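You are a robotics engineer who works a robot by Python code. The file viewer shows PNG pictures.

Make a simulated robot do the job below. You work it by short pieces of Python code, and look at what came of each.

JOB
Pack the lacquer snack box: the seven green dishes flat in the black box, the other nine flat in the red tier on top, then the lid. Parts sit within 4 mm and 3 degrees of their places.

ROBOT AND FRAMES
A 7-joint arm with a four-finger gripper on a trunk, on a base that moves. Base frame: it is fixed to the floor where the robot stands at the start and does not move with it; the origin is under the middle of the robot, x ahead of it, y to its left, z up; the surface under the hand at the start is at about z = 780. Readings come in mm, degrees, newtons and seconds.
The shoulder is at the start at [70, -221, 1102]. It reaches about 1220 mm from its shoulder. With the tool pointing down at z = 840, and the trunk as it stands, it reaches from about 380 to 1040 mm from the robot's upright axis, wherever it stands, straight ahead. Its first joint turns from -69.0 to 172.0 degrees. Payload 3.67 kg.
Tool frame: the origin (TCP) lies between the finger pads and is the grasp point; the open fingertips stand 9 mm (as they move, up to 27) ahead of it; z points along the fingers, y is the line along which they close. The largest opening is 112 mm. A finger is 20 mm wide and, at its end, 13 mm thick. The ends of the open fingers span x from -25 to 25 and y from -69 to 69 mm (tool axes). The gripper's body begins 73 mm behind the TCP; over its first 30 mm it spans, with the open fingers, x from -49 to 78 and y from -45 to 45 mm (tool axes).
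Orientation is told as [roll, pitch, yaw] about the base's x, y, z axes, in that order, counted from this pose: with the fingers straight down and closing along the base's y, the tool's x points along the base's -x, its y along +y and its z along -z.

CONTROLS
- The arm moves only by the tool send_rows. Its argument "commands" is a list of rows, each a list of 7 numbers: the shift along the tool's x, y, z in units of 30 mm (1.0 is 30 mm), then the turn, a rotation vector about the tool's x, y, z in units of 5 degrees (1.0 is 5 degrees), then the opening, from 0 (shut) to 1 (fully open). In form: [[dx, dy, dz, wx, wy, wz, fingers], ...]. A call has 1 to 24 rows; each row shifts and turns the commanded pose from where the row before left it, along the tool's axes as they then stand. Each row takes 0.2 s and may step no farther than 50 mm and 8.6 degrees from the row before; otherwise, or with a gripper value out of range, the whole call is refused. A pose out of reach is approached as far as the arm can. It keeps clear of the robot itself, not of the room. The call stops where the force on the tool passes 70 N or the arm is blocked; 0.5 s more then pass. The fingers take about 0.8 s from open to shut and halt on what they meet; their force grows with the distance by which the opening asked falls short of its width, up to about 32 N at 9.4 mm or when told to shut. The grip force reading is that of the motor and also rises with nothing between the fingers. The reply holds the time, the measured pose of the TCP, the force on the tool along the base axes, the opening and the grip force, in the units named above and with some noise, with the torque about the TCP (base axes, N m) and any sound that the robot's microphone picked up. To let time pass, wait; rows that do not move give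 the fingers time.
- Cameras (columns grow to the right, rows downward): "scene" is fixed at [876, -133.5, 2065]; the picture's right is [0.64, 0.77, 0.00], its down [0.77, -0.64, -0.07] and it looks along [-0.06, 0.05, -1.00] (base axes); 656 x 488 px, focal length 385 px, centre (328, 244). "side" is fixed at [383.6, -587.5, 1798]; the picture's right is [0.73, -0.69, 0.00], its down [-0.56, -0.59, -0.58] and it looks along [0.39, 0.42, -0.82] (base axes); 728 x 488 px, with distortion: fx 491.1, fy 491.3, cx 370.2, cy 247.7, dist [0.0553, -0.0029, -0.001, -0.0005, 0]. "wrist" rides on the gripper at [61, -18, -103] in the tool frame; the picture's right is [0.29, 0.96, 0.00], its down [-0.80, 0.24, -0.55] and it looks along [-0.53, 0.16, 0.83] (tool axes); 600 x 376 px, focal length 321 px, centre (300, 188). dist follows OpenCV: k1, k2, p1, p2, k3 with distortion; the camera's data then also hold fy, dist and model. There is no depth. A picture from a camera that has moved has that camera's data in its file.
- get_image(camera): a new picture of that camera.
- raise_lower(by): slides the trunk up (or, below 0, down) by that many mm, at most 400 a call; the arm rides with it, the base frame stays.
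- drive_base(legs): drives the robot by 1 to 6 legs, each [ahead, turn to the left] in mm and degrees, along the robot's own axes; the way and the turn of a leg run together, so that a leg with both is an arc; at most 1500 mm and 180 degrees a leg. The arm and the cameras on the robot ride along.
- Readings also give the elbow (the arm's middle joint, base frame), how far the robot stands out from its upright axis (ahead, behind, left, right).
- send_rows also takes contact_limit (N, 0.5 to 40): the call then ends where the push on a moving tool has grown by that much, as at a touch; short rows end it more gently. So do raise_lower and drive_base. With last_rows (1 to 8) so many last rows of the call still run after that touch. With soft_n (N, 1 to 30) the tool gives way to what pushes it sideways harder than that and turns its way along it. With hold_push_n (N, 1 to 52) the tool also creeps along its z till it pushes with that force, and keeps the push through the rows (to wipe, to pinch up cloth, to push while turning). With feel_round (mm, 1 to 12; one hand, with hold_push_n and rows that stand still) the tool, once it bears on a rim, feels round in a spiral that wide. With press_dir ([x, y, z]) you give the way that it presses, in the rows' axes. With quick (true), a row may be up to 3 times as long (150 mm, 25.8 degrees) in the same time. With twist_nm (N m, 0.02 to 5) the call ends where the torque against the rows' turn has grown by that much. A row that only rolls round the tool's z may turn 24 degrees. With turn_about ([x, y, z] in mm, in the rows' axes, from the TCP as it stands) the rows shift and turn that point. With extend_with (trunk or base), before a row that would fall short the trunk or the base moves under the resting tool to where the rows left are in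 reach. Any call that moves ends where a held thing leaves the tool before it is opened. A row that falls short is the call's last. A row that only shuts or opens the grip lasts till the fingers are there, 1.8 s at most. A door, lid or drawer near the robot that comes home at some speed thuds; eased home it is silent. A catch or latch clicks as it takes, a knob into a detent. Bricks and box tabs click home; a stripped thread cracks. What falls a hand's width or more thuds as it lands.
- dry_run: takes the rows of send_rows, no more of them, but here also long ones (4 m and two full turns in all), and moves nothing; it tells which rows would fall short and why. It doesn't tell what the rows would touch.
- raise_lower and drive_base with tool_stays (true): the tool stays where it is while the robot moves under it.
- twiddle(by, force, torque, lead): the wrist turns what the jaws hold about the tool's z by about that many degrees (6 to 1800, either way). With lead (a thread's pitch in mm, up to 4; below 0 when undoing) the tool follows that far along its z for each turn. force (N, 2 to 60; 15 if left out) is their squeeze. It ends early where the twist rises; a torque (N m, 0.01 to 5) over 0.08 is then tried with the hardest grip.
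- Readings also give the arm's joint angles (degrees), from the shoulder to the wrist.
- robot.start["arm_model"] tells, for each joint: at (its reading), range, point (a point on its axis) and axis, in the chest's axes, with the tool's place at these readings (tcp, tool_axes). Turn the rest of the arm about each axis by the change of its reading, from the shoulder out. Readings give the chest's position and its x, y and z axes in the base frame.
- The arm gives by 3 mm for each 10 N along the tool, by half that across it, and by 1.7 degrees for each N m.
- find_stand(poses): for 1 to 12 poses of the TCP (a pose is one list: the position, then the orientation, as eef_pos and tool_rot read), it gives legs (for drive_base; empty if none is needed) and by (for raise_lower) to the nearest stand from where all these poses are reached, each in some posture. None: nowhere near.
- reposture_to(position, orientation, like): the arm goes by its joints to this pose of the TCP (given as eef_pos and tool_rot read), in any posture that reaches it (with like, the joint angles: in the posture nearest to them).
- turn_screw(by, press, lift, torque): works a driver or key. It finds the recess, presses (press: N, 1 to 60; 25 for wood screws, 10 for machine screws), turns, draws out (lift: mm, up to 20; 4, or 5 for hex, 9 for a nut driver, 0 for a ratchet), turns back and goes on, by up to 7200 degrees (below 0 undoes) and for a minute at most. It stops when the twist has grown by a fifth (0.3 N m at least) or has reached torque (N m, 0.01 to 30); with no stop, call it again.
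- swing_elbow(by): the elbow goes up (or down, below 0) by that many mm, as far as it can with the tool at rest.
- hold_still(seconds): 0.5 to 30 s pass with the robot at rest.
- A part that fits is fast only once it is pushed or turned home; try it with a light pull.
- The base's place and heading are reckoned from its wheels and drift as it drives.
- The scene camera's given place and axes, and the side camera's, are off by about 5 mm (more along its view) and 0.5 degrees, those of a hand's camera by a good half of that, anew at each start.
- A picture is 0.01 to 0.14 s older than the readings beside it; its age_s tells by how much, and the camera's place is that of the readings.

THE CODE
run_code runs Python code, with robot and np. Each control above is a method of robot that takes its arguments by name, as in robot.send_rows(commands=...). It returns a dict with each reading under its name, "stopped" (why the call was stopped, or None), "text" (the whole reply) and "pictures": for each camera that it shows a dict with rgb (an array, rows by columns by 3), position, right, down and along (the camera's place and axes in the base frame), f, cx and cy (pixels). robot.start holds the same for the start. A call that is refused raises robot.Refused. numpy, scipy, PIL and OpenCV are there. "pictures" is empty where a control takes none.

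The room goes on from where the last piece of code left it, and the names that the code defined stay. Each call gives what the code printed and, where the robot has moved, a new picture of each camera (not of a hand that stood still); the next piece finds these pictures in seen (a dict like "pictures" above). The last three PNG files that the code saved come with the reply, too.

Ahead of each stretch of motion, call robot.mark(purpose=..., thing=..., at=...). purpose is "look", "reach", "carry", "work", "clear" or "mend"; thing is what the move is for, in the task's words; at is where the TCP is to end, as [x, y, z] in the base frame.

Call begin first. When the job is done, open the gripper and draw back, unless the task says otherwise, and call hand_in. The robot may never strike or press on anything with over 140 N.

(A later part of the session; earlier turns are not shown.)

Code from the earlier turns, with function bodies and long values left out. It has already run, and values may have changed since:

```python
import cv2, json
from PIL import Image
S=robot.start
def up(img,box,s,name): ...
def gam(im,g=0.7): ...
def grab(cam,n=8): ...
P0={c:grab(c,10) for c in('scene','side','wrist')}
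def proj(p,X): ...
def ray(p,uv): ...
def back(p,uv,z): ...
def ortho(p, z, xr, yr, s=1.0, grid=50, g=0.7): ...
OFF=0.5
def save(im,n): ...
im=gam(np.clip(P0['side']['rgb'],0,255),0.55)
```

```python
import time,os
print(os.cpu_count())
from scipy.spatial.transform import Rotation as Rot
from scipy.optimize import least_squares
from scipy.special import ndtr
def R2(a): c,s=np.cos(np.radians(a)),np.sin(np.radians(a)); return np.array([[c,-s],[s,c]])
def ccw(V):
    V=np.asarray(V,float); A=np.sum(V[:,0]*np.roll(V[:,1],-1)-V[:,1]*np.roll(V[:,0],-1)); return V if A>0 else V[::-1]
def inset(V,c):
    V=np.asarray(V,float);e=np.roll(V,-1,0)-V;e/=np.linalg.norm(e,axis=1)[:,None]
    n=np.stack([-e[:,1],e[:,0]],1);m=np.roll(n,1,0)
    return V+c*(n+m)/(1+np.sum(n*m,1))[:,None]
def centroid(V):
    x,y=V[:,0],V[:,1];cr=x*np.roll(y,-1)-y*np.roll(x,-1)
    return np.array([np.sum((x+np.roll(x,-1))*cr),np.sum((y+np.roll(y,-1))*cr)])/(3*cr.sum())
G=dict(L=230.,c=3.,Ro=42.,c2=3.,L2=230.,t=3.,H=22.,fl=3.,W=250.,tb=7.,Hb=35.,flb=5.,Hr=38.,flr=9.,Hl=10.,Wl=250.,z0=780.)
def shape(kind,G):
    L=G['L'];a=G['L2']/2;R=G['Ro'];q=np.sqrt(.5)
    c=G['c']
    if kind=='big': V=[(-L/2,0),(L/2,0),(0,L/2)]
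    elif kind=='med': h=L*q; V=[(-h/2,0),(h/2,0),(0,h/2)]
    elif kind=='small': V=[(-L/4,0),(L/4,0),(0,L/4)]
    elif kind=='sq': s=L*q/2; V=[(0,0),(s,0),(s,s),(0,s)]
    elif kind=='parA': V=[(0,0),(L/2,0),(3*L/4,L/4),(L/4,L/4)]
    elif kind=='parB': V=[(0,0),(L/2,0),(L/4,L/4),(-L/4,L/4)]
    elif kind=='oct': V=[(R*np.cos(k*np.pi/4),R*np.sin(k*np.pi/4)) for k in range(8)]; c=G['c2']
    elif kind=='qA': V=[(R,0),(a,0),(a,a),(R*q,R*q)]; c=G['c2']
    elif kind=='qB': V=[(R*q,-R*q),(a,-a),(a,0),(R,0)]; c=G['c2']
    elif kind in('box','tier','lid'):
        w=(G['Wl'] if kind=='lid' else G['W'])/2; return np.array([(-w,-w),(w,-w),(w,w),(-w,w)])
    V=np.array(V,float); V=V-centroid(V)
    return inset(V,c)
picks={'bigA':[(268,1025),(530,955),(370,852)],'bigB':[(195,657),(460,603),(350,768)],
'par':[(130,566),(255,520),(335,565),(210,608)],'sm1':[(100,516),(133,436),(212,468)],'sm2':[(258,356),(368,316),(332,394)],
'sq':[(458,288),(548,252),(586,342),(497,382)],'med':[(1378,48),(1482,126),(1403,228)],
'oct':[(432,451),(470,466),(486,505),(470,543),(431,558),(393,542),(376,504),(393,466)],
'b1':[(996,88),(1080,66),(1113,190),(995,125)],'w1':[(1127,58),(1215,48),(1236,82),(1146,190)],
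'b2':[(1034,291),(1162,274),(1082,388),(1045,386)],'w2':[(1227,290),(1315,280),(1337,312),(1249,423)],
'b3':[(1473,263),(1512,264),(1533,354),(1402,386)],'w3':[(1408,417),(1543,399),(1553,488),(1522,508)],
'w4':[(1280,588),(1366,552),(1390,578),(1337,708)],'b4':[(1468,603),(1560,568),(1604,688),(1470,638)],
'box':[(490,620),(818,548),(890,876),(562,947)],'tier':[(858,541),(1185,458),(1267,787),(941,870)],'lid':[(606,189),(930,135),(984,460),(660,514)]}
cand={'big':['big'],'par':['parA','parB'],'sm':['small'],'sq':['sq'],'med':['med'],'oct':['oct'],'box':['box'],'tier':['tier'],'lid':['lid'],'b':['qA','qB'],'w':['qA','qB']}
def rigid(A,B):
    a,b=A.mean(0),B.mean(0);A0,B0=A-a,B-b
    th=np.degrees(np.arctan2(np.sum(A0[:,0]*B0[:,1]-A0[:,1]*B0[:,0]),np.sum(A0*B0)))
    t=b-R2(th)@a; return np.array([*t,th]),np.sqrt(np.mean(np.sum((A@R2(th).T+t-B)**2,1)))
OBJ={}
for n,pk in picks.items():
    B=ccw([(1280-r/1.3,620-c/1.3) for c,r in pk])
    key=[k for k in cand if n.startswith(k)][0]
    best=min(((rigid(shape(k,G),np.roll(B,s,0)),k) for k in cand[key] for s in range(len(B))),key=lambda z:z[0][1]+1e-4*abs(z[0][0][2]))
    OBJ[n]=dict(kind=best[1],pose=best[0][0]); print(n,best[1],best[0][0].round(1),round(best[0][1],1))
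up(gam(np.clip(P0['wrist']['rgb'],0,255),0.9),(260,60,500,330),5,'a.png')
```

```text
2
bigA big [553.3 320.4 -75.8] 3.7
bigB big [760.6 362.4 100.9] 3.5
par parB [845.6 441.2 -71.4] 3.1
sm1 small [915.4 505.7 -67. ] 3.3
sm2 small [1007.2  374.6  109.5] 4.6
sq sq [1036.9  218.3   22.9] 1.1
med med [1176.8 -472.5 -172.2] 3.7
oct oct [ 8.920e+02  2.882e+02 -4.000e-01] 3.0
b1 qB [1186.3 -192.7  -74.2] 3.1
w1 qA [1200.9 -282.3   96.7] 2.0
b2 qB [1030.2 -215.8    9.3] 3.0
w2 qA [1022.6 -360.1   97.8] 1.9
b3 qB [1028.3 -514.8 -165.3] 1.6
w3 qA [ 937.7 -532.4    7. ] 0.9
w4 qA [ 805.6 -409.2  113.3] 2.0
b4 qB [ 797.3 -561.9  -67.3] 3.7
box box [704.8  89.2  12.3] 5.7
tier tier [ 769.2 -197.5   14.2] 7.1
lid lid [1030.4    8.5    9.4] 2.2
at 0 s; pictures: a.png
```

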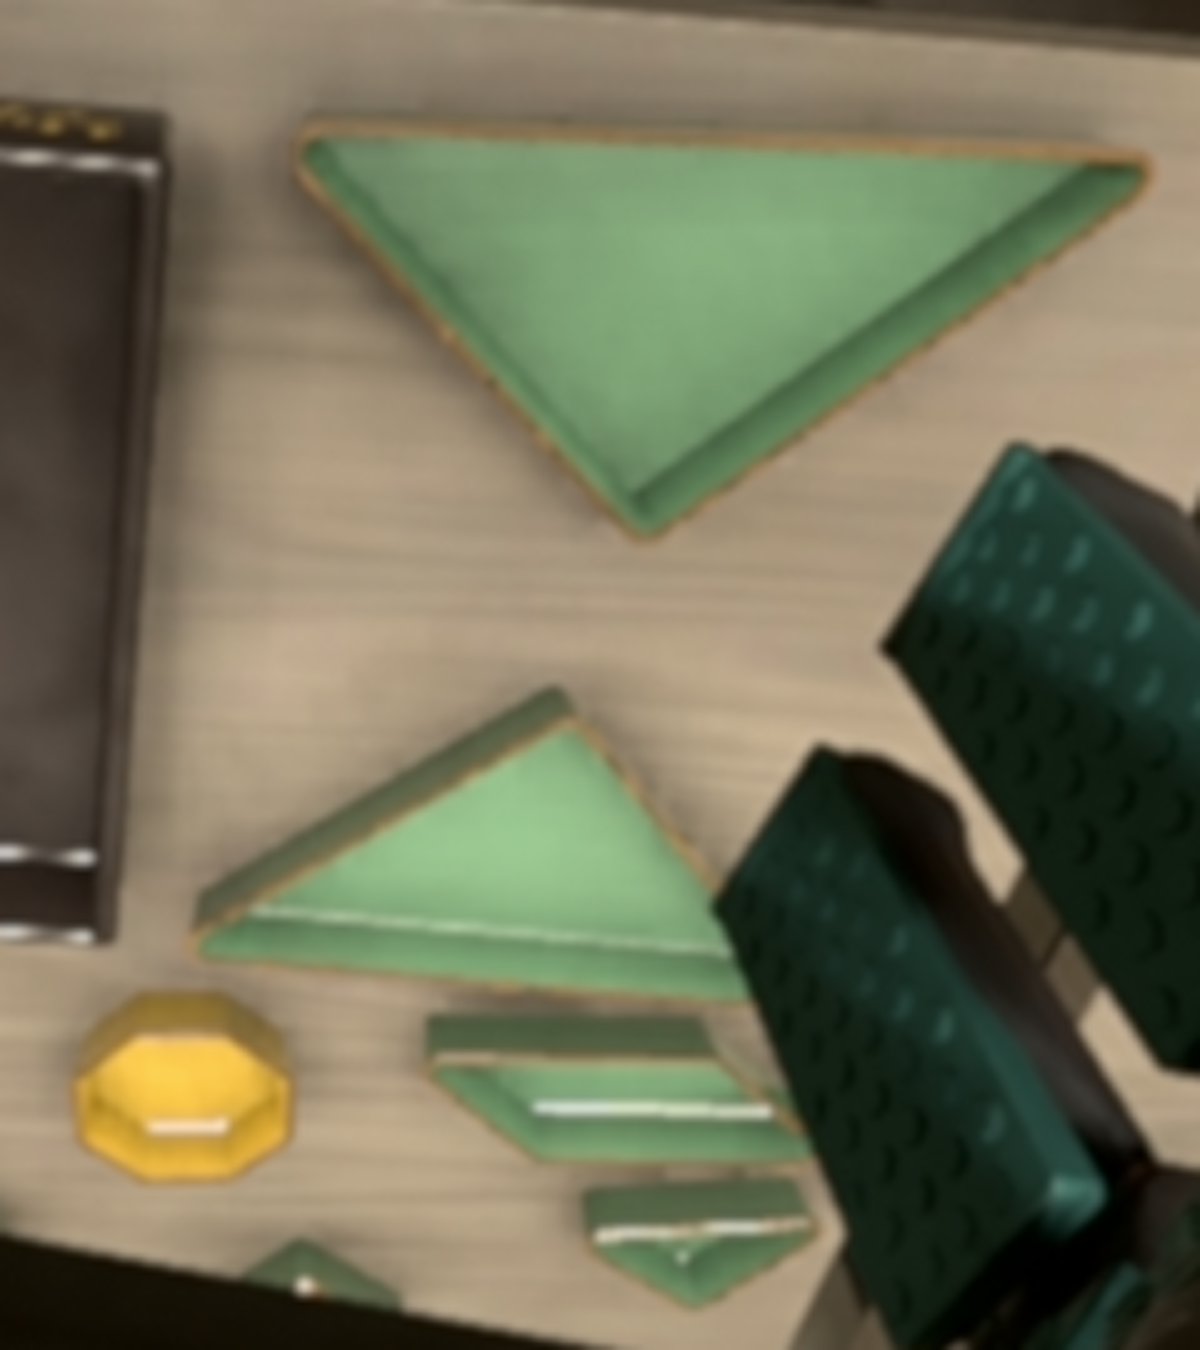

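```python
src=r'''
import numpy as np, cv2
from scipy.special import ndtr
from scipy.spatial.transform import Rotation as Rot
# PAR: dict name -> 1-d array ; geometry scalars are PAR['g_xx']
def Gof(PAR): return {k[2:]:v[0] for k,v in PAR.items() if k.startswith('g_')}
def geom(n,PAR):
    G=Gof(PAR);k=KIND[n];V=shape(k,G)
    if k=='box': return V,G['tb'],0.,G['flb'],G['Hb']
    if k=='tier': return V,G['tb'],G['foot'],G['flr'],G['Hr']
    if k=='lid': return V,None,G['Hl']-G['tl'],None,G['Hl']
    return V,G['t'],0.,G['fl'],G['H']
def gkeys(n):
    k=KIND[n]
    if k=='box': return ['W','tb','flb','Hb']
    if k=='tier': return ['W','tb','foot','flr','Hr']
    if k=='lid': return ['Wl','Hl','tl']
    return (['L2','c2','Ro'] if k in('oct','qA','qB') else ['L','c'])+['t','fl','H']
def baseZ(on,PAR):
    G=Gof(PAR);z=G['z0']
    if on=='table': return z
    if on=='box': return z+G['flb']
    if on=='onbox': return z+G['Hb']-G['foot']
    if on=='tier': return z+G['Hb']-G['foot']+G['flr']
    if on=='ontier': return z+G['Hb']-G['foot']+G['Hr']-(G['Hl']-G['tl'])
ZK={'table':['z0'],'box':['z0','flb'],'onbox':['z0','Hb','foot'],'tier':['z0','Hb','foot','flr'],'ontier':['z0','Hb','foot','Hr','Hl','tl'],'hand':[],'free':[]}
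def objT(st,view,PAR):
    key,on=st;p=PAR[key]
    if on in('hand','free'):   # x,y,yaw,z,rx,ry ; for hand: in the upright tool frame
        R=Rot.from_rotvec(np.radians([p[4],p[5],0])).as_matrix()@Rot.from_euler('z',p[2],degrees=True).as_matrix();t=np.array([p[0],p[1],p[3]])
        if on=='hand':
            Rt,tt=toolT(view,PAR); Ru=Rt@np.diag([-1.,1,-1]); return Ru@R,tt+Ru@t
        return R,t
    G=Gof(PAR)
    Rt=Rot.from_rotvec(np.radians([G.get('tx',0),G.get('ty',0),0])).as_matrix()
    R=Rt@Rot.from_euler('z',p[2],degrees=True).as_matrix()
    return R,np.array([p[0],p[1],baseZ(on,PAR)+(Rt@np.array([p[0]-700,p[1]-90,0]))[2]])
def toolT(view,PAR):
    R,t=view['Rt'],view['tt']
    if view.get('ekey'):
        e=PAR[view['ekey']];R=Rot.from_rotvec(np.radians(e[3:])).as_matrix()@R;t=t+e[:3]
    return R,t
def camT(view,PAR):
    e=PAR['cam_'+view['cam']]
    if view['cam']=='wrist':
        Rt,tt=toolT(view,PAR)
        return Rt@Rot.from_rotvec(np.radians(e[3:6])).as_matrix()@RC0, tt+Rt@(TC0+e[:3])
    p=view['pic'];R=np.stack([p['right'],p['down'],p['along']],1);u,_,vt=np.linalg.svd(R);R=u@vt
    return Rot.from_rotvec(np.radians(e[3:6])).as_matrix()@R,p['position']+e[:3]
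def fof(view,PAR): return view['pic']['f']*(1+PAR['cam_'+view['cam']][6]/100)
def pic_of(view,PAR):
    R,t=camT(view,PAR);p=dict(view['pic']);s=fof(view,PAR)/p['f'];p.update(position=t,right=R[:,0],down=R[:,1],along=R[:,2],f=p['f']*s,fy=p.get('fy',p['f'])*s);return p
_uv={}
def ideal(view):
    c=view['cam']
    if c not in _uv:
        p=dict(view['pic']);h,w=p['rgb'].shape[:2];p.update(right=np.array([1.,0,0]),down=np.array([0,1.,0]),along=np.array([0,0,1.]))
        U,V=np.meshgrid(np.arange(w)+.5,np.arange(h)+.5);_uv[c]=ray(p,np.stack([U,V],-1))[...,:2]*p['f']
    return _uv[c]
def lines(view,n,PAR):
    V,t,zb,zf,zt=geom(n,PAR);Ro,to=objT(view['state'][n],view,PAR);Rc,tc=camT(view,PAR);f=fof(view,PAR)
    Vi=inset(V,t) if t else V
    out=[]
    for Pp,z in((V,zb),(V,zt),(Vi,zt),(Vi,zf if t else zt)):
        X=(np.c_[Pp,np.full(len(Pp),z)]@Ro.T+to-tc)@Rc
        l=np.cross(np.roll(X,-1,0),X);l=l*np.array([1,1,f]);out.append(l/np.linalg.norm(l[:,:2],axis=1)[:,None])
    return np.stack(out,1)   # side, line, 3 ; positive = inward
def prisms(n,PAR):
    V,t,zb,zf,zt=geom(n,PAR);N=len(V);out=[]
    if not t: return [(V,zb,zt,20),(np.array([(15*np.cos(a),15*np.sin(a)) for a in np.arange(8)*np.pi/4]),zt,zt+28,21)]
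    Vi=inset(V,t);m=1.0 if KIND[n]=='oct' else 3.0
    ends=[]
    for i in range(N):
        a,b=Vi[i],Vi[(i+1)%N];e=(b-a)/np.linalg.norm(b-a);nn=np.array([e[1],-e[0]])*t
        a=a+e*m;b=b-e*m;out.append((np.array([a+nn,b+nn,b,a]),zb,zt,i));ends.append((a,a+nn,b,b+nn))
    for i in range(N):
        pts=np.array([ends[i-1][2],ends[i-1][3],V[i],ends[i][1],ends[i][0]],np.float32)
        out.append((ccw(cv2.convexHull(pts)[:,0]),zb,zt,21))
    out.append((Vi,zb,zf,20));return out
def idmap(view,PAR):
    uv=ideal(view);h,w=uv.shape[:2];Rc,tc=camT(view,PAR);f=fof(view,PAR);pic=pic_of(view,PAR)
    D=np.concatenate([uv/f,np.ones((h,w,1))],-1)@Rc.T
    dep=np.full((h,w),1e9);ID=np.full((h,w),-1,int)
    for j,n in enumerate(NAMES):
        if n not in view['state']: continue
        Ro,to=objT(view['state'][n],view,PAR);o=(tc-to)@Ro
        for Pp,za,zb,i in prisms(n,PAR):
            X=np.r_[np.c_[Pp,np.full(len(Pp),za)],np.c_[Pp,np.full(len(Pp),zb)]]@Ro.T+to
            zc=(X-tc)@Rc[:,2]
            if zc.max()<20: continue
            if zc.min()<20: x0,y0,x1,y1=0,0,w,h
            else:
                q=proj(pic,X);x0,y0=np.maximum(np.floor(q.min(0)-2),0).astype(int);x1,y1=np.minimum(np.ceil(q.max(0)+2),[w,h]).astype(int)
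            if x1<=x0 or y1<=y0: continue
            d=D[y0:y1,x0:x1]@Ro;e=np.roll(Pp,-1,0)-Pp;ok=np.linalg.norm(e,axis=1)>1e-4
            Nn=np.r_[np.c_[e[ok,1],-e[ok,0],np.zeros(ok.sum())],[[0,0,1],[0,0,-1]]];c=np.r_[np.sum(Nn[:-2,:2]*Pp[ok],1),zb,-za]
            den=d@Nn.T;den=np.where(np.abs(den)<1e-12,1e-12,den);tt=(c-Nn@o)/den
            tin=np.where(den<0,tt,-1e9).max(-1);tout=np.where(den>0,tt,1e9).min(-1)
            hit=(tin<tout)&(tin>0)&(tin<dep[y0:y1,x0:x1])
            dep[y0:y1,x0:x1][hit]=tin[hit];ID[y0:y1,x0:x1][hit]=j*32+i
    return ID
SIG={'scene':0.6,'side':0.8,'wrist':1.0}
def strips(view,PAR,names,marg=4.):
    ID=idmap(view,PAR);uv=ideal(view);sg=SIG[view['cam']];out=[];Rc,tc=camT(view,PAR);f=fof(view,PAR)
    ker=cv2.getStructuringElement(cv2.MORPH_ELLIPSE,(5,5) if sg>0.9 else (3,3))
    occ=view.get('mask');h,w=ID.shape
    bgs=[-1]+[NAMES.index(m)*32+20 for m in('box','tier')]
    for n in names:
        if n not in view['state']: continue
        j=NAMES.index(n);own=(ID//32==j)
        if own.sum()<30: continue
        ys,xs=np.nonzero(own);M=int(marg+6);y0,y1,x0,x1=max(ys.min()-M,0),min(ys.max()+M,h),max(xs.min()-M,0),min(xs.max()+M,w)
        I=ID[y0:y1,x0:x1];U=uv[y0:y1,x0:x1];Ln=lines(view,n,PAR);V,t,zb,zf,zt=geom(n,PAR);Ro,to=objT(view['state'][n],view,PAR);o=(tc-to)@Ro
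        d3=np.concatenate([U/f,np.ones(U.shape[:2]+(1,))],-1)@Rc.T@Ro
        top=o[:2]+d3[...,:2]*((zt-o[2])/np.minimum(d3[...,2:],-1e-6))
        for i in range(len(V)):
            a,b=V[i],V[(i+1)%len(V)];ln=np.linalg.norm(b-a);e=(b-a)/ln;din=(o[:2]-a)@np.array([-e[1],e[0]])
            ks=([0] if din<0 else [])+[1]+([2] if t else [])+([3] if t and din>t else [])
            good=np.isin(I,bgs+[j*32+i,j*32+20])
            bad=cv2.dilate((~good).astype(np.uint8),ker)>0
            if occ is not None: bad|=occ[y0:y1,x0:x1]
            d=U@Ln[i,:,:2].T+Ln[i,:,2];s=(top-a)@e
            near=cv2.dilate((I==j*32+(i if t else 20)).astype(np.uint8),cv2.getStructuringElement(cv2.MORPH_ELLIPSE,(int(2*marg+3),)*2))>0
            sel=(~bad)&near&(d[...,ks[0]]>-marg)&(d[...,ks[-1]]<marg)&(s>(0 if t else 12))&(s<ln-(0 if t else 12))
            sel&=np.min(np.abs(d[...,ks]),-1)<marg
            if sel.sum()<25 or (np.abs(d[sel][:,1:3]).min(1)<1).sum()<6: continue
            yy,xx=np.nonzero(sel)
            out.append(dict(n=n,i=i,ks=ks,p=np.c_[U[sel],np.ones(len(yy))],I=view['pic']['rgb'][y0:y1,x0:x1][sel].astype(float),yx=(yy+y0,xx+x0)))
    return out
CM=np.array([[.33,.33,.33],[.7,-.7,0],[.35,.35,-.7]]).T*np.array([1,1.6,1.6])
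def strip_ne(st,L,sg,floor=0.12):
    p=st['p'];ks=st['ks'];d=p@L[ks].T;I=st['I']@CM
    s=p[:,:2]@np.array([-L[1,1],L[1,0]]);s0,hs=s.mean(),max(s.std()*1.7,2);s=(s-s0)/hs
    Ph=ndtr(d/sg);ph=np.exp(-.5*(d/sg)**2)/(sg*2.5066)
    B=[np.ones(len(p)),s]+list(Ph.T)+list((Ph*s[:,None]).T)+[np.minimum(d[:,0]+1.5*sg,0)/4,np.maximum(d[:,-1]-1.5*sg,0)/4]
    if 3 in ks: B+=[ph[:,-1]*2]
    B=np.array(B).T;w=np.ones(len(p));K=len(ks);reg=np.eye(B.shape[1])*0.03
    for it in range(3):
        Bw=B*w[:,None];Gi=np.linalg.inv(Bw.T@B+reg);C=Gi@Bw.T@I;r=I-B@C;rn=np.sqrt((r**2).mean(1));sc=max(np.median(rn)*1.3,0.8);w=1/(1+(rn/(2.5*sc))**2)
    Bw=B*w[:,None];Gi=np.linalg.inv(Bw.T@B+reg)
    J=np.zeros((len(p),3,2*K))
    for k in range(K):
        g=ph[:,k,None]*(C[2+k][None]+s[:,None]*C[2+K+k][None]);J[:,:,2*k]=g;J[:,:,2*k+1]=g*s[:,None]
    Jf=J.reshape(len(p),-1);J=(Jf-B@(Gi@(Bw.T@Jf))).reshape(J.shape)
    H=np.einsum('n,nca,ncb->ab',w,J,J)/(sc*sc*4);g=np.einsum('n,nca,nc->a',w,J,r)/(sc*sc*4)
    fl=np.repeat([floor*{0:3,1:1,2:1,3:6}[k] for k in ks],2)**2
    Mx=np.linalg.inv(np.eye(2*K)+H*fl[None]);H2=Mx@H;g2=Mx@g
    T=np.zeros((2*K,12));tv=np.array([-L[1,1],L[1,0]])
    for a,k in enumerate(ks):
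        pm=tv*s0; pm=pm-L[k,:2]*(pm@L[k,:2]+L[k,2])
        T[2*a,3*k:3*k+3]=[pm[0],pm[1],1];T[2*a+1,3*k:3*k+2]=tv*hs
    chi=g2@np.linalg.solve((H2+H2.T)/2+1e-3*np.eye(2*K),g2)
    return (H2+H2.T)/2,g2,T,chi,(w*rn**2).mean()/1.,sc
def fit(views,PAR,PRI,free,names=None,iters=6,sgs=None,marg=4.,verbose=False,robust=True,extra=None):
    idx={};N=0
    for k in free: idx[k]=N;N+=len(PAR[k])
    for it in range(iters):
        mul=sgs[it] if sgs and it<len(sgs) else 1.
        A=np.zeros((N,N));b=np.zeros(N);cs=[]
        for v in views:
            nm=[n for n in (names or v.get('use') or v['state']) if n in v['state']]
            if it==0 or it%2==0 or mul>1: v['_st']=strips(v,PAR,nm,marg*max(mul*.8,1))
            for n in nm:
                sts=[s for s in v['_st'] if s['n']==n]
                if not sts: continue
                keys=[k for k in dict.fromkeys(['cam_'+v['cam'],v.get('ekey'),v['state'][n][0]]+['g_'+x for x in gkeys(n)+ZK[v['state'][n][1]]+['tx','ty']]) if k in idx]
                L0=lines(v,n,PAR);cols=[];dL=[]
                for k in keys:
                    for a in range(len(PAR[k])):
                        PAR[k][a]+=1e-3;dL.append((lines(v,n,PAR)-L0)/1e-3);PAR[k][a]-=1e-3;cols.append(idx[k]+a)
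                if not cols: continue
                dL=np.array(dL)
                for s in sts:
                    H,g,T,chi,_,sc=strip_ne(s,L0[s['i']],SIG[v['cam']]*mul,0.12*mul);Jm=T@dL[:,s['i']].reshape(len(cols),12).T
                    w=1/(1+chi/(12 if it>=2 and robust else 200));s['chi']=chi;s['sc']=sc;cs.append(chi)
                    A[np.ix_(cols,cols)]+=w*Jm.T@H@Jm;b[cols]+=w*Jm.T@g
        for k in free:
            m,sd=PRI.get(k,(PAR[k].copy(),20.));sd=np.broadcast_to(sd,PAR[k].shape);sl=np.arange(idx[k],idx[k]+len(PAR[k]))
            A[sl,sl]+=1/sd**2;b[sl]+=(m-PAR[k])/sd**2
        if extra: extra(A,b,idx,PAR)
        dx=np.linalg.solve(A,b)
        for k in free: PAR[k]+=dx[idx[k]:idx[k]+len(PAR[k])]
        if verbose: print(it,len(cs),'med chi',np.round(np.median(cs),1),'step',np.abs(dx).max().round(2))
    sd=np.sqrt(np.diag(np.linalg.inv(A)))
    return {k:sd[idx[k]:idx[k]+len(PAR[k])] for k in free}
def overlay(view,PAR,box=None,s=3,names=None,g=0.7,showsel=False,allv=False):
    pic=pic_of(view,PAR);im=gam(np.clip(pic['rgb'],0,255),g).copy();h,w=im.shape[:2]
    if showsel:
        for st in view.get('_st',[]): im[st['yx']]=im[st['yx']]*0.75+np.array([0,0,60])
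    x0,y0,x1,y1=box or (0,0,w,h);im=cv2.resize(im[y0:y1,x0:x1],None,fx=s,fy=s,interpolation=cv2.INTER_CUBIC)
    for n in names or view['state']:
        V,t,zb,zf,zt=geom(n,PAR);Ro,to=objT(view['state'][n],view,PAR)
        for Pp,z,col in [(V,zt,(255,0,0))]+([(inset(V,t),zt,(255,0,255))] if t else [])+([(V,zb,(0,255,255))]+([(inset(V,t),zf,(255,255,0))] if t else []) if allv else []):
            for i in range(len(Pp)):
                a,b=Pp[i],Pp[(i+1)%len(Pp)];u=np.linspace(0,1,max(int(np.linalg.norm(b-a)/5),3))[:,None]
                X=np.c_[a+u*(b-a),np.full(len(u),z)]@Ro.T+to;X=X[(X-pic['position'])@pic['along']>20]
                if len(X)==0: continue
                for q in (proj(pic,X)-[x0,y0])*s-.5:
                    if 0<=q[0]<im.shape[1] and 0<=q[1]<im.shape[0]: cv2.circle(im,(int(q[0]*16),int(q[1]*16)),12,col,-1,cv2.LINE_AA,4)
    return im
'''
open('fitlib.py','w').write(src);exec(src)
def toolR(rpy): return Rot.from_euler('xyz',rpy,degrees=True).as_matrix()@np.diag([-1.,1,-1])
def camR(p):
    R=np.stack([p['right'],p['down'],p['along']],1);u,_,vt=np.linalg.svd(R);return u@vt
# hand camera mount from several readings
Rs=[];ts=[]
for i in range(12):
    r=robot.get_image(camera='wrist');p=r['pictures']['wrist']
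    if i==0: print(r['text'])
    if 'eef_pos' in r:
        Rt=toolR(r['tool_rot']);Rs.append(Rt.T@camR(p));ts.append(Rt.T@(p['position']-np.array(r['eef_pos'])))
    print(p['position'],p['along'],r.get('eef_pos'),r.get('tool_rot'))
```

```text
taken
[ 443.2  166.6 1196.8] [ 0.5298  0.1596 -0.8329] None None
[ 443.2  166.6 1196.8] [ 0.5298  0.1596 -0.8329] None None
[ 443.2  166.6 1196.8] [ 0.5298  0.1596 -0.8329] None None
[ 443.2  166.6 1196.8] [ 0.5298  0.1596 -0.8329] None None
[ 443.2  166.6 1196.8] [ 0.5298  0.1596 -0.8329] None None
[ 443.2  166.6 1196.8] [ 0.5298  0.1596 -0.8329] None None
[ 443.2  166.6 1196.8] [ 0.5298  0.1596 -0.8329] None None
[ 443.2  166.6 1196.8] [ 0.5298  0.1596 -0.8329] None None
[ 443.2  166.6 1196.8] [ 0.5298  0.1596 -0.8329] None None
[ 443.2  166.6 1196.8] [ 0.5298  0.1596 -0.8329] None None
[ 443.2  166.6 1196.8] [ 0.5298  0.1596 -0.8329] None None
[ 443.2  166.6 1196.8] [ 0.5298  0.1596 -0.8329] None None
at 0 s; pictures: none, as the robot has not moved
```

```python
Rt0=np.array(S['chest axes']).T@np.array(S['arm_model']['tool_axes']).T
RC0=Rt0.T@camR(P0['wrist']);TC0=np.array([61.,-18,-103]);print(RC0.T.round(4))
NAMES=list(OBJ);KIND={n:OBJ[n]['kind'] for n in OBJ}
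G.update(foot=4.,tl=5.,tx=0.,ty=0.)
PAR={'g_'+k:np.array([float(v)]) for k,v in G.items()}
PRI={k:(v.copy(),4.) for k,v in PAR.items()}
PRI['g_z0']=(np.array([780.]),3.);PRI['g_t']=(np.array([3.]),1.);PRI['g_tx']=PRI['g_ty']=(np.zeros(1),0.1)
for c in('scene','side','wrist'):
    PAR['cam_'+c]=np.zeros(7);PRI['cam_'+c]=(np.zeros(7),np.array([5,5,5,.5,.5,.5,.3])*(0.55 if c=='wrist' else 1))
STATE={}
for n in NAMES: PAR[n+'_0']=OBJ[n]['pose'].copy();STATE[n]=(n+'_0','table')
def mkview(cam,pic,mask=None,use=None):
    v=dict(cam=cam,pic=pic,state=dict(STATE),mask=mask,use=use)
    if cam=='wrist':
        v['Rt']=camR(pic)@RC0.T;v['tt']=pic['position']-v['Rt']@TC0
    return v
def polymask(shape_,polys,s=1):
    m=np.zeros(shape_[:2],np.uint8)
    for p in polys: cv2.fillPoly(m,[(np.array(p)/s).astype(np.int32)],1)
    return m>0
mw=polymask((376,600),[[(0,150),(60,140),(215,80),(315,100),(310,350),(235,440),(250,480),(340,495),(395,590),(900,675),(795,480),(845,405),(885,410),(865,375),(925,285),(1000,310),(1110,440),(1200,460),(1200,752),(0,752)]],2)
ms=polymask((488,728),[[(100,150),(150,150),(172,200),(150,216),(135,214)]])
V0=[mkview('scene',P0['scene']),mkview('side',P0['side'],ms),mkview('wrist',P0['wrist'],mw,use=['bigA','bigB','par','sm1','oct','box'])]
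t0=time.time()
dishes=[n for n in NAMES if n not in('box','tier','lid')]
fit(V0[:1],PAR,PRI,[n+'_0' for n in NAMES],iters=5,sgs=[1.6,1.3],marg=2.5,verbose=True)
# coarse start for the other two cameras from hand-picked offsets
PAR['cam_side'][:3]=[1,-11,0];PAR['cam_wrist'][:3]=[-2,-6,0];PAR['cam_scene'][:3]=[0,0,0]
fit(V0[1:],PAR,PRI,['cam_side','cam_wrist'],iters=6,sgs=[2.5,2,1.5,1.2],marg=3,verbose=True)
print(time.time()-t0,PAR['cam_side'].round(2),PAR['cam_wrist'].round(2))
save(overlay(V0[0],PAR,(170,70,510,440),4),'a.png');save(overlay(V0[1],PAR,(120,100,610,450),3),'b.png');save(overlay(V0[2],PAR,(100,50,510,330),3.5),'c.png')
```

```text
[[ 0.2893  0.9572  0.001 ]
 [-0.7972  0.2415 -0.5532]
 [-0.5298  0.1593  0.833 ]]
0 75 med chi 16.4 step 6.22
1 75 med chi 10.2 step 4.51
2 75 med chi 8.2 step 2.98
3 75 med chi 8.0 step 1.26
4 75 med chi 7.5 step 0.45
0 100 med chi 22.9 step 10.75
1 100 med chi 22.7 step 6.45
2 100 med chi 22.1 step 3.56
3 99 med chi 19.1 step 1.36
4 99 med chi 19.1 step 1.32
5 99 med chi 19.4 step 1.26
5.484796047210693 [ 0.05  4.03  8.65 -0.72  0.02 -0.26 -0.61] [-1.65 -6.55 -0.33  0.21  0.03 -0.22  0.01]
at 0 s; pictures: a.png, b.png, c.png
```

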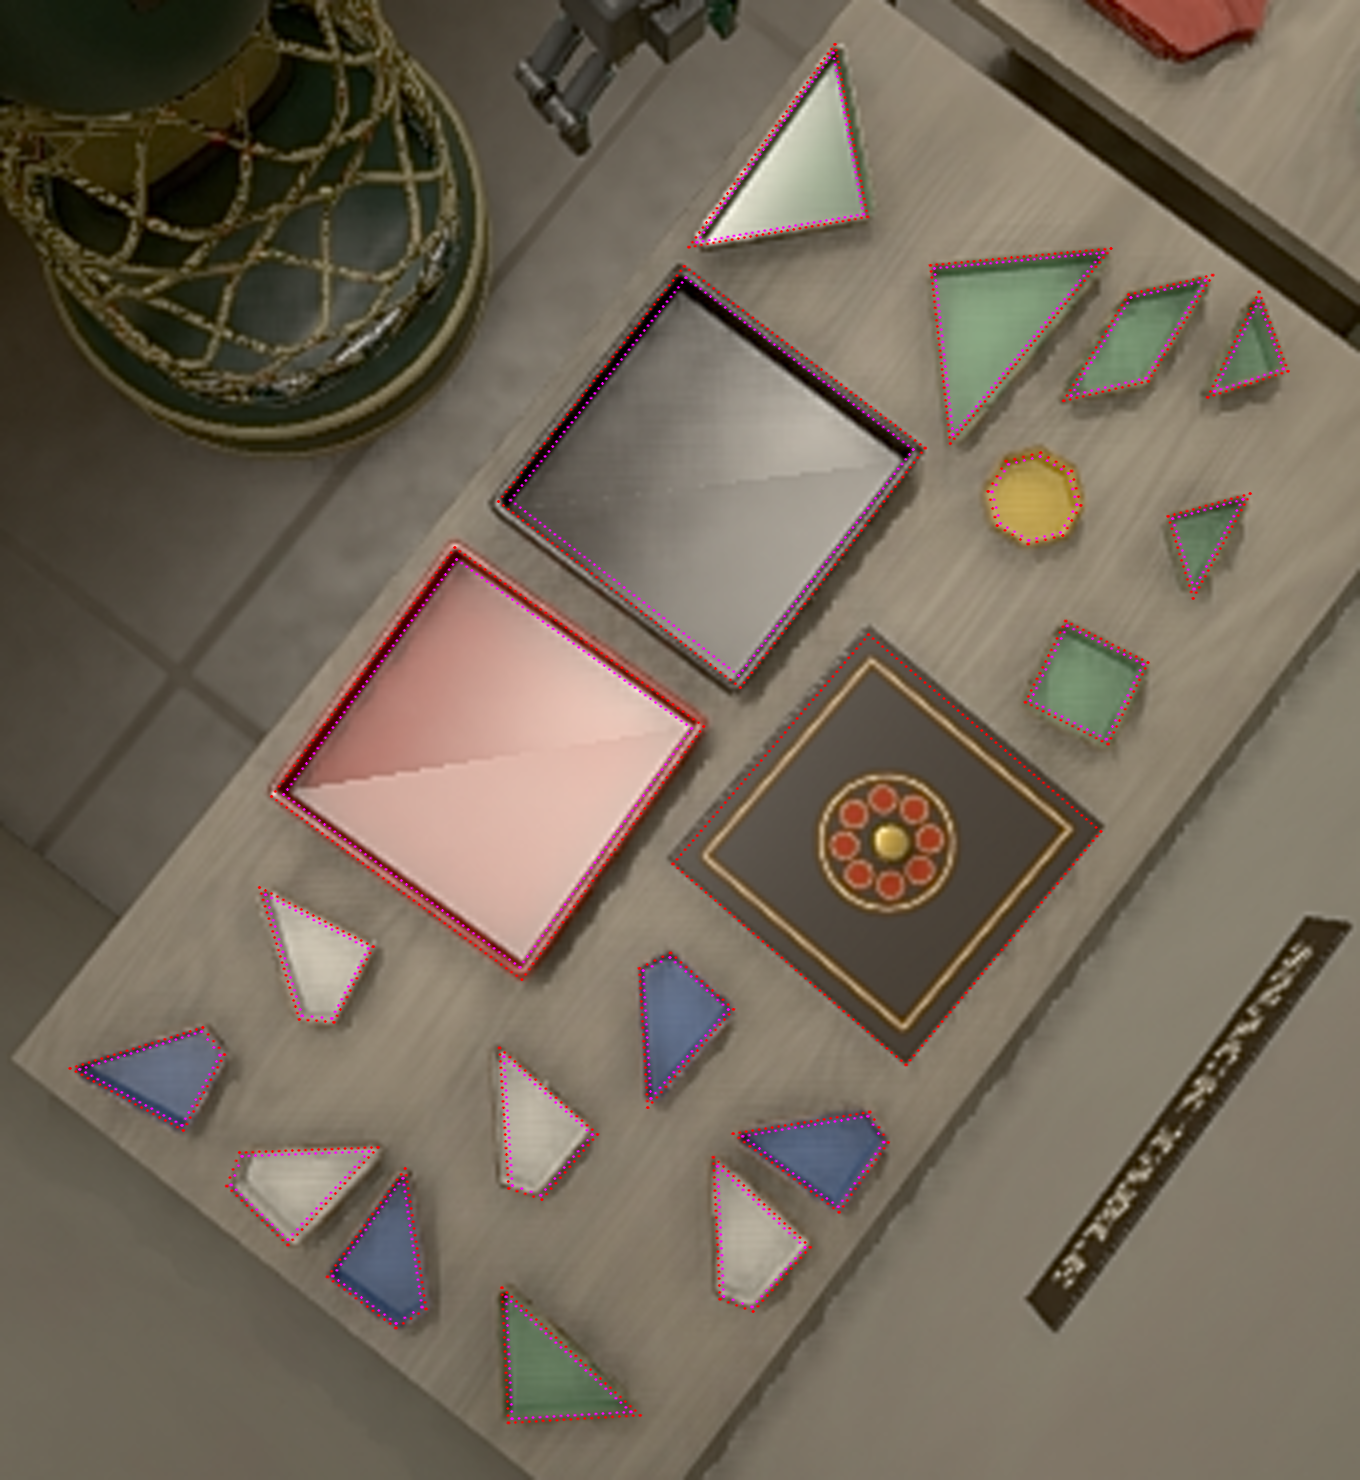

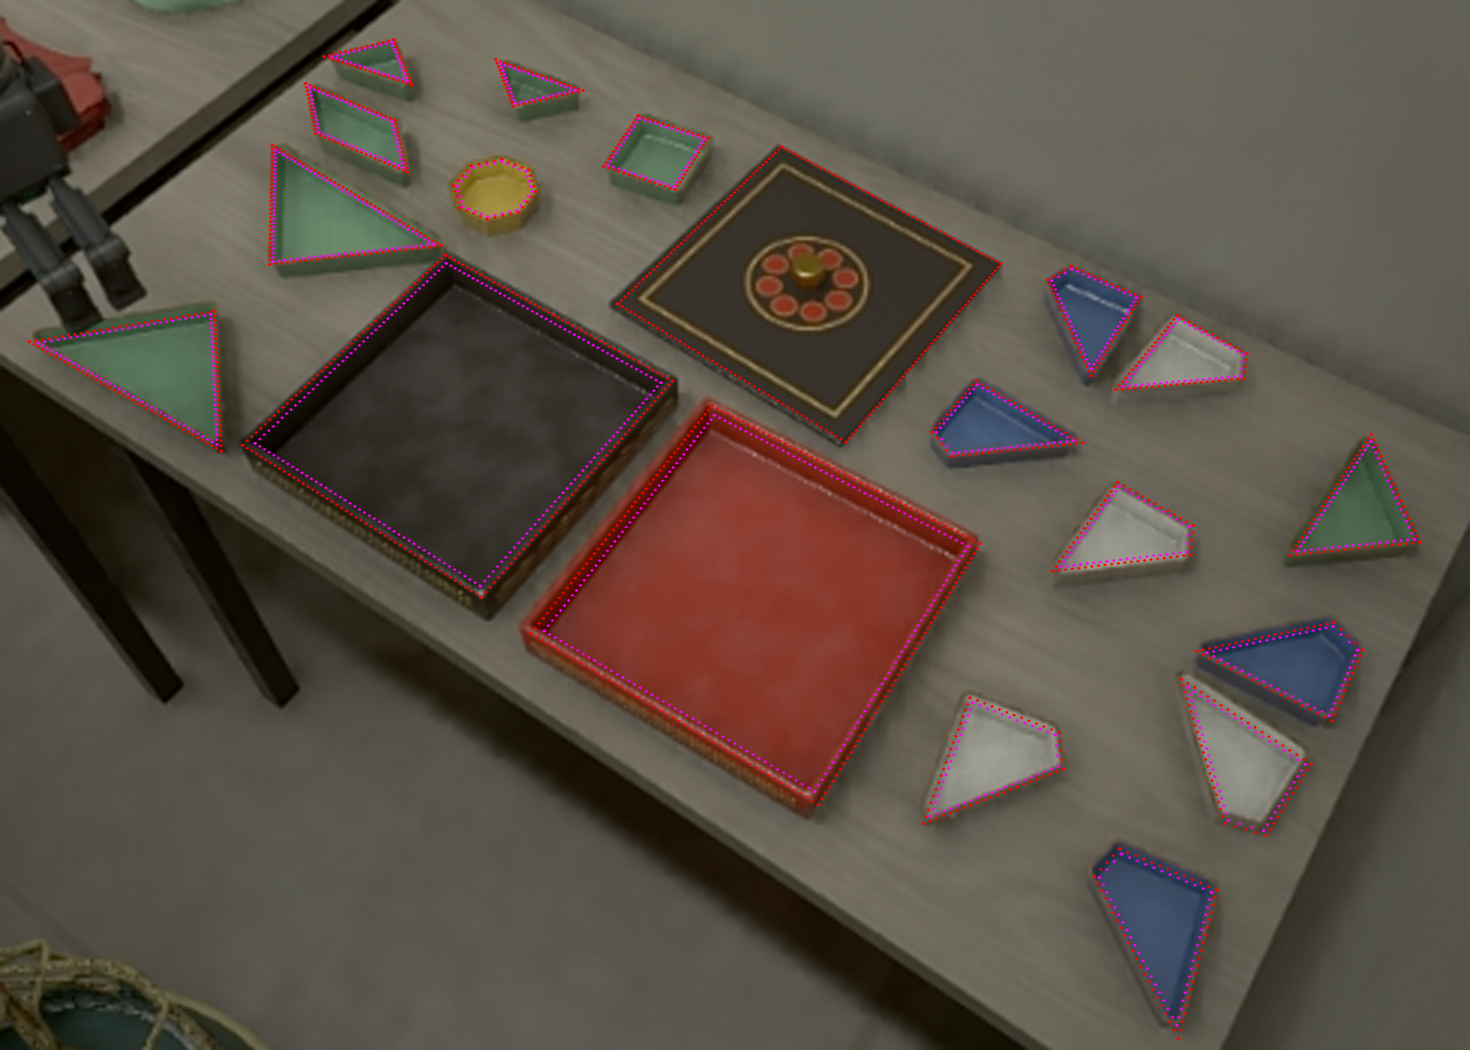

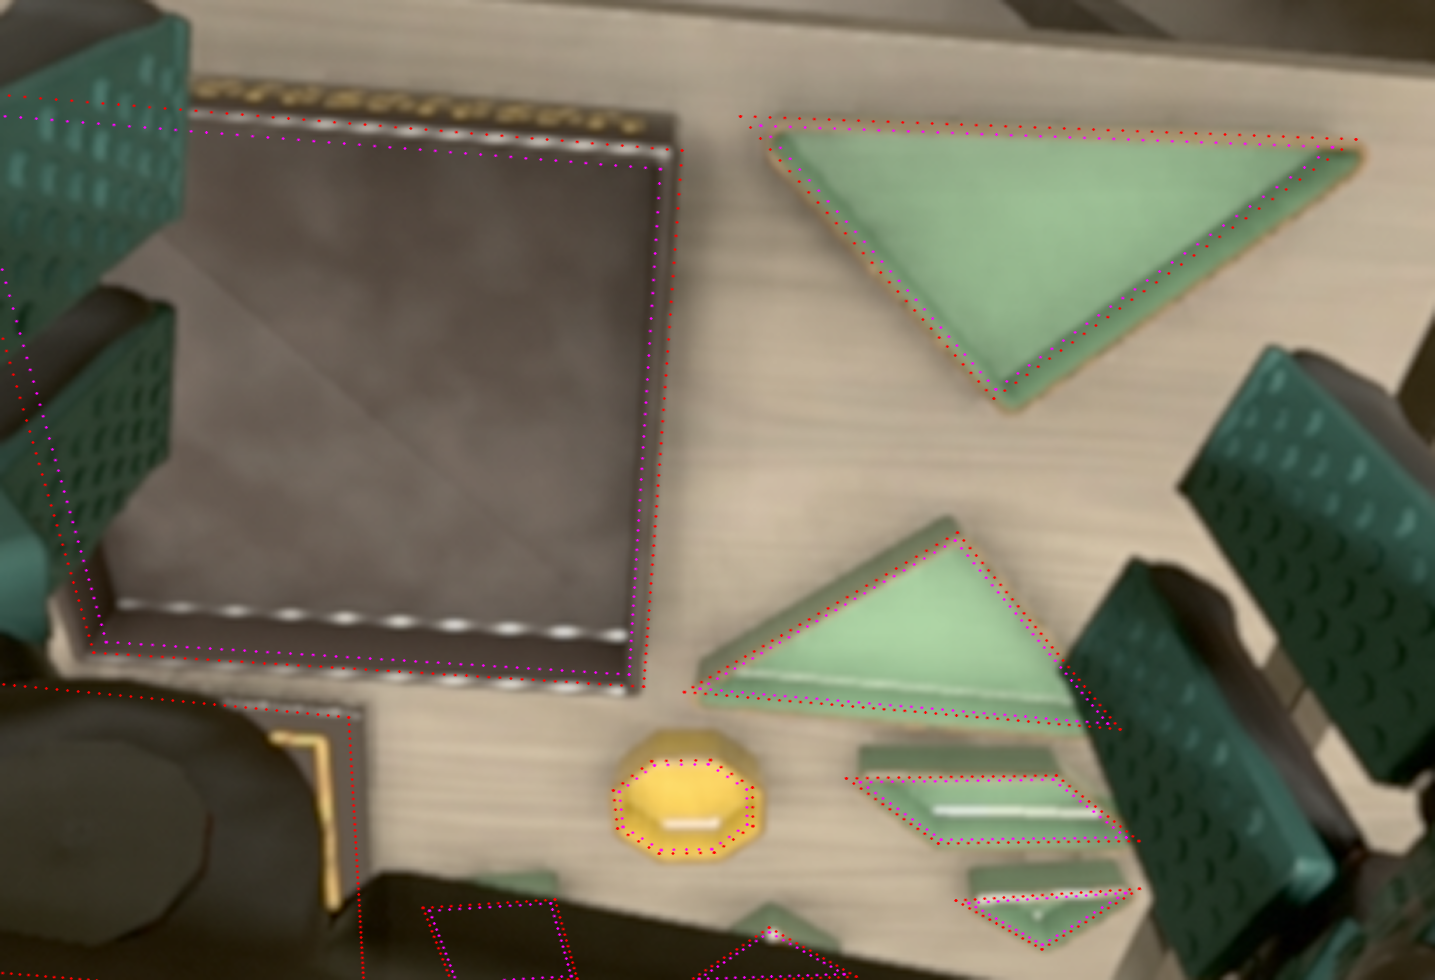

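```python
picks_side={'bigA':[(247,1020),(513,953),(345,851)],'bigB':[(176,657),(445,603),(335,764)],'par':[(114,563),(243,521),(318,568),(195,607)],
'sm1':[(83,513),(117,436),(197,468)],'sm2':[(242,355),(352,315),(317,391)],'sq':[(441,288),(532,252),(569,342),(479,379)],'med':[(1356,54),(1462,132),(1386,236)],
'b1':[(979,95),(1065,72),(1097,197),(977,130)],'w1':[(1109,64),(1195,55),(1214,88),(1125,196)],'b2':[(1015,293),(1141,277),(1060,391),(1026,386)],
'w2':[(1208,292),(1294,284),(1316,318),(1229,425)],'b3':[(1453,268),(1490,272),(1510,358),(1384,387)],'w3':[(1390,420),(1520,403),(1530,492),(1498,510)],
'w4':[(1261,588),(1347,553),(1371,581),(1318,710)],'b4':[(1451,603),(1533,567),(1580,688),(1452,637)],'box':[(455,611),(789,538),(861,868),(530,938)],
'tier':[(829,533),(1157,450),(1240,778),(913,860)],'lid':[(599,201),(923,149),(976,470),(652,522)],'oct':[(415,451),(452,466),(468,503),(452,541),(414,556),(376,541),(360,503),(377,466)]}
picks_w={'bigA':[(82,912),(386,828),(193,713)],'bigB':[(303,428),(185,615)],'box':[(347,421),(430,808),(730,340)],'lid':[(532,352)],'oct':[(278,249),(323,267),(341,312),(322,358),(276,375),(233,356),(215,311),(233,267)]}
obs=[]
for vi,pk,conv in((0,picks,lambda c,r:(1280-r/1.3,620-c/1.3,800)),(1,picks_side,lambda c,r:(1280-r/1.3,620-c/1.3,800)),(2,picks_w,lambda c,r:(1100-r/1.5,480-c/1.5,805))):
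    for n,l in pk.items():
        p=OBJ[n]['pose'];Vw=shape(KIND[n],G)@R2(p[2]).T+p[:2]
        for c,r in l:
            X=np.array(conv(c,r));Xs=X[:2]-(0 if vi==0 else np.array([0,14]))
            obs.append((vi,n,int(np.argmin(np.linalg.norm(Vw-Xs,axis=1))),proj(V0[vi]['pic'],X)))
tobs=[(0,0,(1280-1060/1.3,620-201/1.3,800)),(0,1,(1280-742/1.3,620-1651/1.3,800)),(0,2,(1280-263/1.3,620-27/1.3,800)),
(1,0,(1280-1068/1.3,620-200/1.3,800)),(1,1,(1280-755/1.3,620-1633/1.3,800)),(1,2,(1280-277/1.3,620-35/1.3,800)),(2,0,(1100-965/1.5,480-18/1.5,805))]
for c in('scene','side','wrist'): PAR['cam_'+c][:]=0
for n in NAMES: PAR[n+'_0']=OBJ[n]['pose'].copy()
PAR['tc']=np.array([465.,465,710,-650,1078,600]);PAR['rr']=np.array([4.])
free=['cam_scene','cam_side','cam_wrist','tc','rr']+[n+'_0' for n in NAMES]+['g_'+k for k in('L','c','Ro','c2','L2','H','W','Hb','Hr','Hl','Wl','z0')]
PRI['g_z0']=(np.array([780.]),1.);PRI['rr']=(np.array([4.]),1.)
for k in('L','L2','W','Wl','Hb','Hr','Hl','H'): PRI['g_'+k]=(PAR['g_'+k].copy(),10.)
def setx(x):
    o=0
    for k in free: PAR[k][:]=x[o:o+len(PAR[k])];o+=len(PAR[k])
def res(x):
    setx(x);pics=[pic_of(v,PAR) for v in V0];C={};r=[]
    for n in NAMES:
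        V,t,zb,zf,zt=geom(n,PAR);Ro,to=objT(STATE[n],None,PAR);rr=PAR['rr'][0] if n not in('lid',) else 0.
        Vi=inset(V,rr+1e-3);d=V-Vi;Vr=Vi+d/np.linalg.norm(d,axis=1)[:,None]*rr
        C[n]=np.c_[Vr,np.full(len(V),zt)]@Ro.T+to
    for vi,n,i,uv in obs: r+=list((proj(pics[vi],C[n][i])-uv)/0.6)
    for vi,i,X in tobs: r+=list((proj(pics[vi],[*PAR['tc'][2*i:2*i+2],PAR['g_z0'][0]])-proj(V0[vi]['pic'],X))/0.4)
    for k in free:
        if k in PRI: r+=list((PAR[k]-PRI[k][0])/PRI[k][1])
    return np.array(r)
sol=least_squares(res,np.concatenate([PAR[k] for k in free]),loss='soft_l1',max_nfev=15);setx(sol.x)
print(np.sqrt(np.mean(sol.fun**2)))
def showG(sd=None): print({k[2:]:(round(v[0],2),round(sd[k][0],2)) if sd and k in sd else round(v[0],2) for k,v in PAR.items() if k.startswith('g_')}.__repr__().replace('np.float64',''))
showG();print([(c,PAR['cam_'+c].round(2)) for c in('scene','side','wrist')],PAR['tc'],PAR['rr'])
free=['cam_scene','cam_side','cam_wrist']+[n+'_0' for n in NAMES]+['g_'+k for k in('L','c','Ro','c2','L2','H','W','Hb','Hr','Hl','Wl','t','tb','fl','flb','flr','foot')]
sd=fit(V0,PAR,PRI,free,iters=10,marg=3,verbose=True)
showG(sd);print([(c,PAR['cam_'+c].round(2)) for c in('scene','side','wrist')])
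save(overlay(V0[0],PAR,(170,70,510,440),4),'a.png');save(overlay(V0[1],PAR,(120,100,610,450),3),'b.png');save(overlay(V0[2],PAR,(100,50,510,330),3.5,allv=True),'c.png')
```

```text
0.8641710095899052
{'L': (230.63), 'c': (2.18), 'Ro': (43.13), 'c2': (1.64), 'L2': (230.39), 't': (3.0), 'H': (19.88), 'fl': (3.0), 'W': (256.46), 'tb': (7.0), 'Hb': (37.38), 'flb': (5.0), 'Hr': (38.35), 'flr': (9.0), 'Hl': (8.16), 'Wl': (254.18), 'z0': (781.79), 'foot': (4.0), 'tl': (5.0), 'tx': (0.0), 'ty': (0.0)}
[('scene', array([-0.25,  0.36, -0.2 , -0.02, -0.04, -0.01,  0.24])), ('side', array([ 0.61, -1.4 ,  0.02, -0.52, -0.14, -0.06, -0.94])), ('wrist', array([-0.3 , -0.21,  2.87,  1.33, -0.19,  0.02, -0.03]))] [ 458.47458943  470.16820795  707.57885244 -652.69812612 1079.02376938
  601.58773397] [4.2077494]
0 175 med chi 12.8 step 18.93
1 175 med chi 10.4 step 4.26
2 175 med chi 9.5 step 2.78
3 175 med chi 7.9 step 1.4
4 175 med chi 7.1 step 1.75
5 175 med chi 7.0 step 0.79
6 175 med chi 7.0 step 0.61
7 175 med chi 6.7 step 0.4
8 175 med chi 6.6 step 0.58
9 175 med chi 6.9 step 0.31
{'L': ((239.02), (2.09)), 'c': ((1.67), (0.35)), 'Ro': ((48.69), (0.64)), 'c2': ((4.27), (0.49)), 'L2': ((254.31), (3.17)), 't': ((3.35), (0.1)), 'H': ((18.99), (0.39)), 'fl': ((-1.84), (1.31)), 'W': ((252.84), (0.78)), 'tb': ((4.43), (0.22)), 'Hb': ((36.24), (0.71)), 'flb': ((7.53), (1.92)), 'Hr': ((39.33), (0.77)), 'flr': ((7.91), (3.43)), 'Hl': ((6.52), (0.9)), 'Wl': ((255.53), (0.9)), 'z0': (781.79), 'foot': ((11.44), (2.42)), 'tl': (5.0), 'tx': (0.0), 'ty': (0.0)}
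[('scene', array([-3.08,  0.86, -4.69,  0.39, -0.17, -0.16,  0.23])), ('side', array([-0.79, -3.24,  1.73, -0.08, -0.13, -0.01,  0.03])), ('wrist', array([-1.16,  0.76, -0.01,  0.29,  0.14, -0.1 ,  0.03]))]
at 0 s; pictures: a.png, b.png, c.png
```

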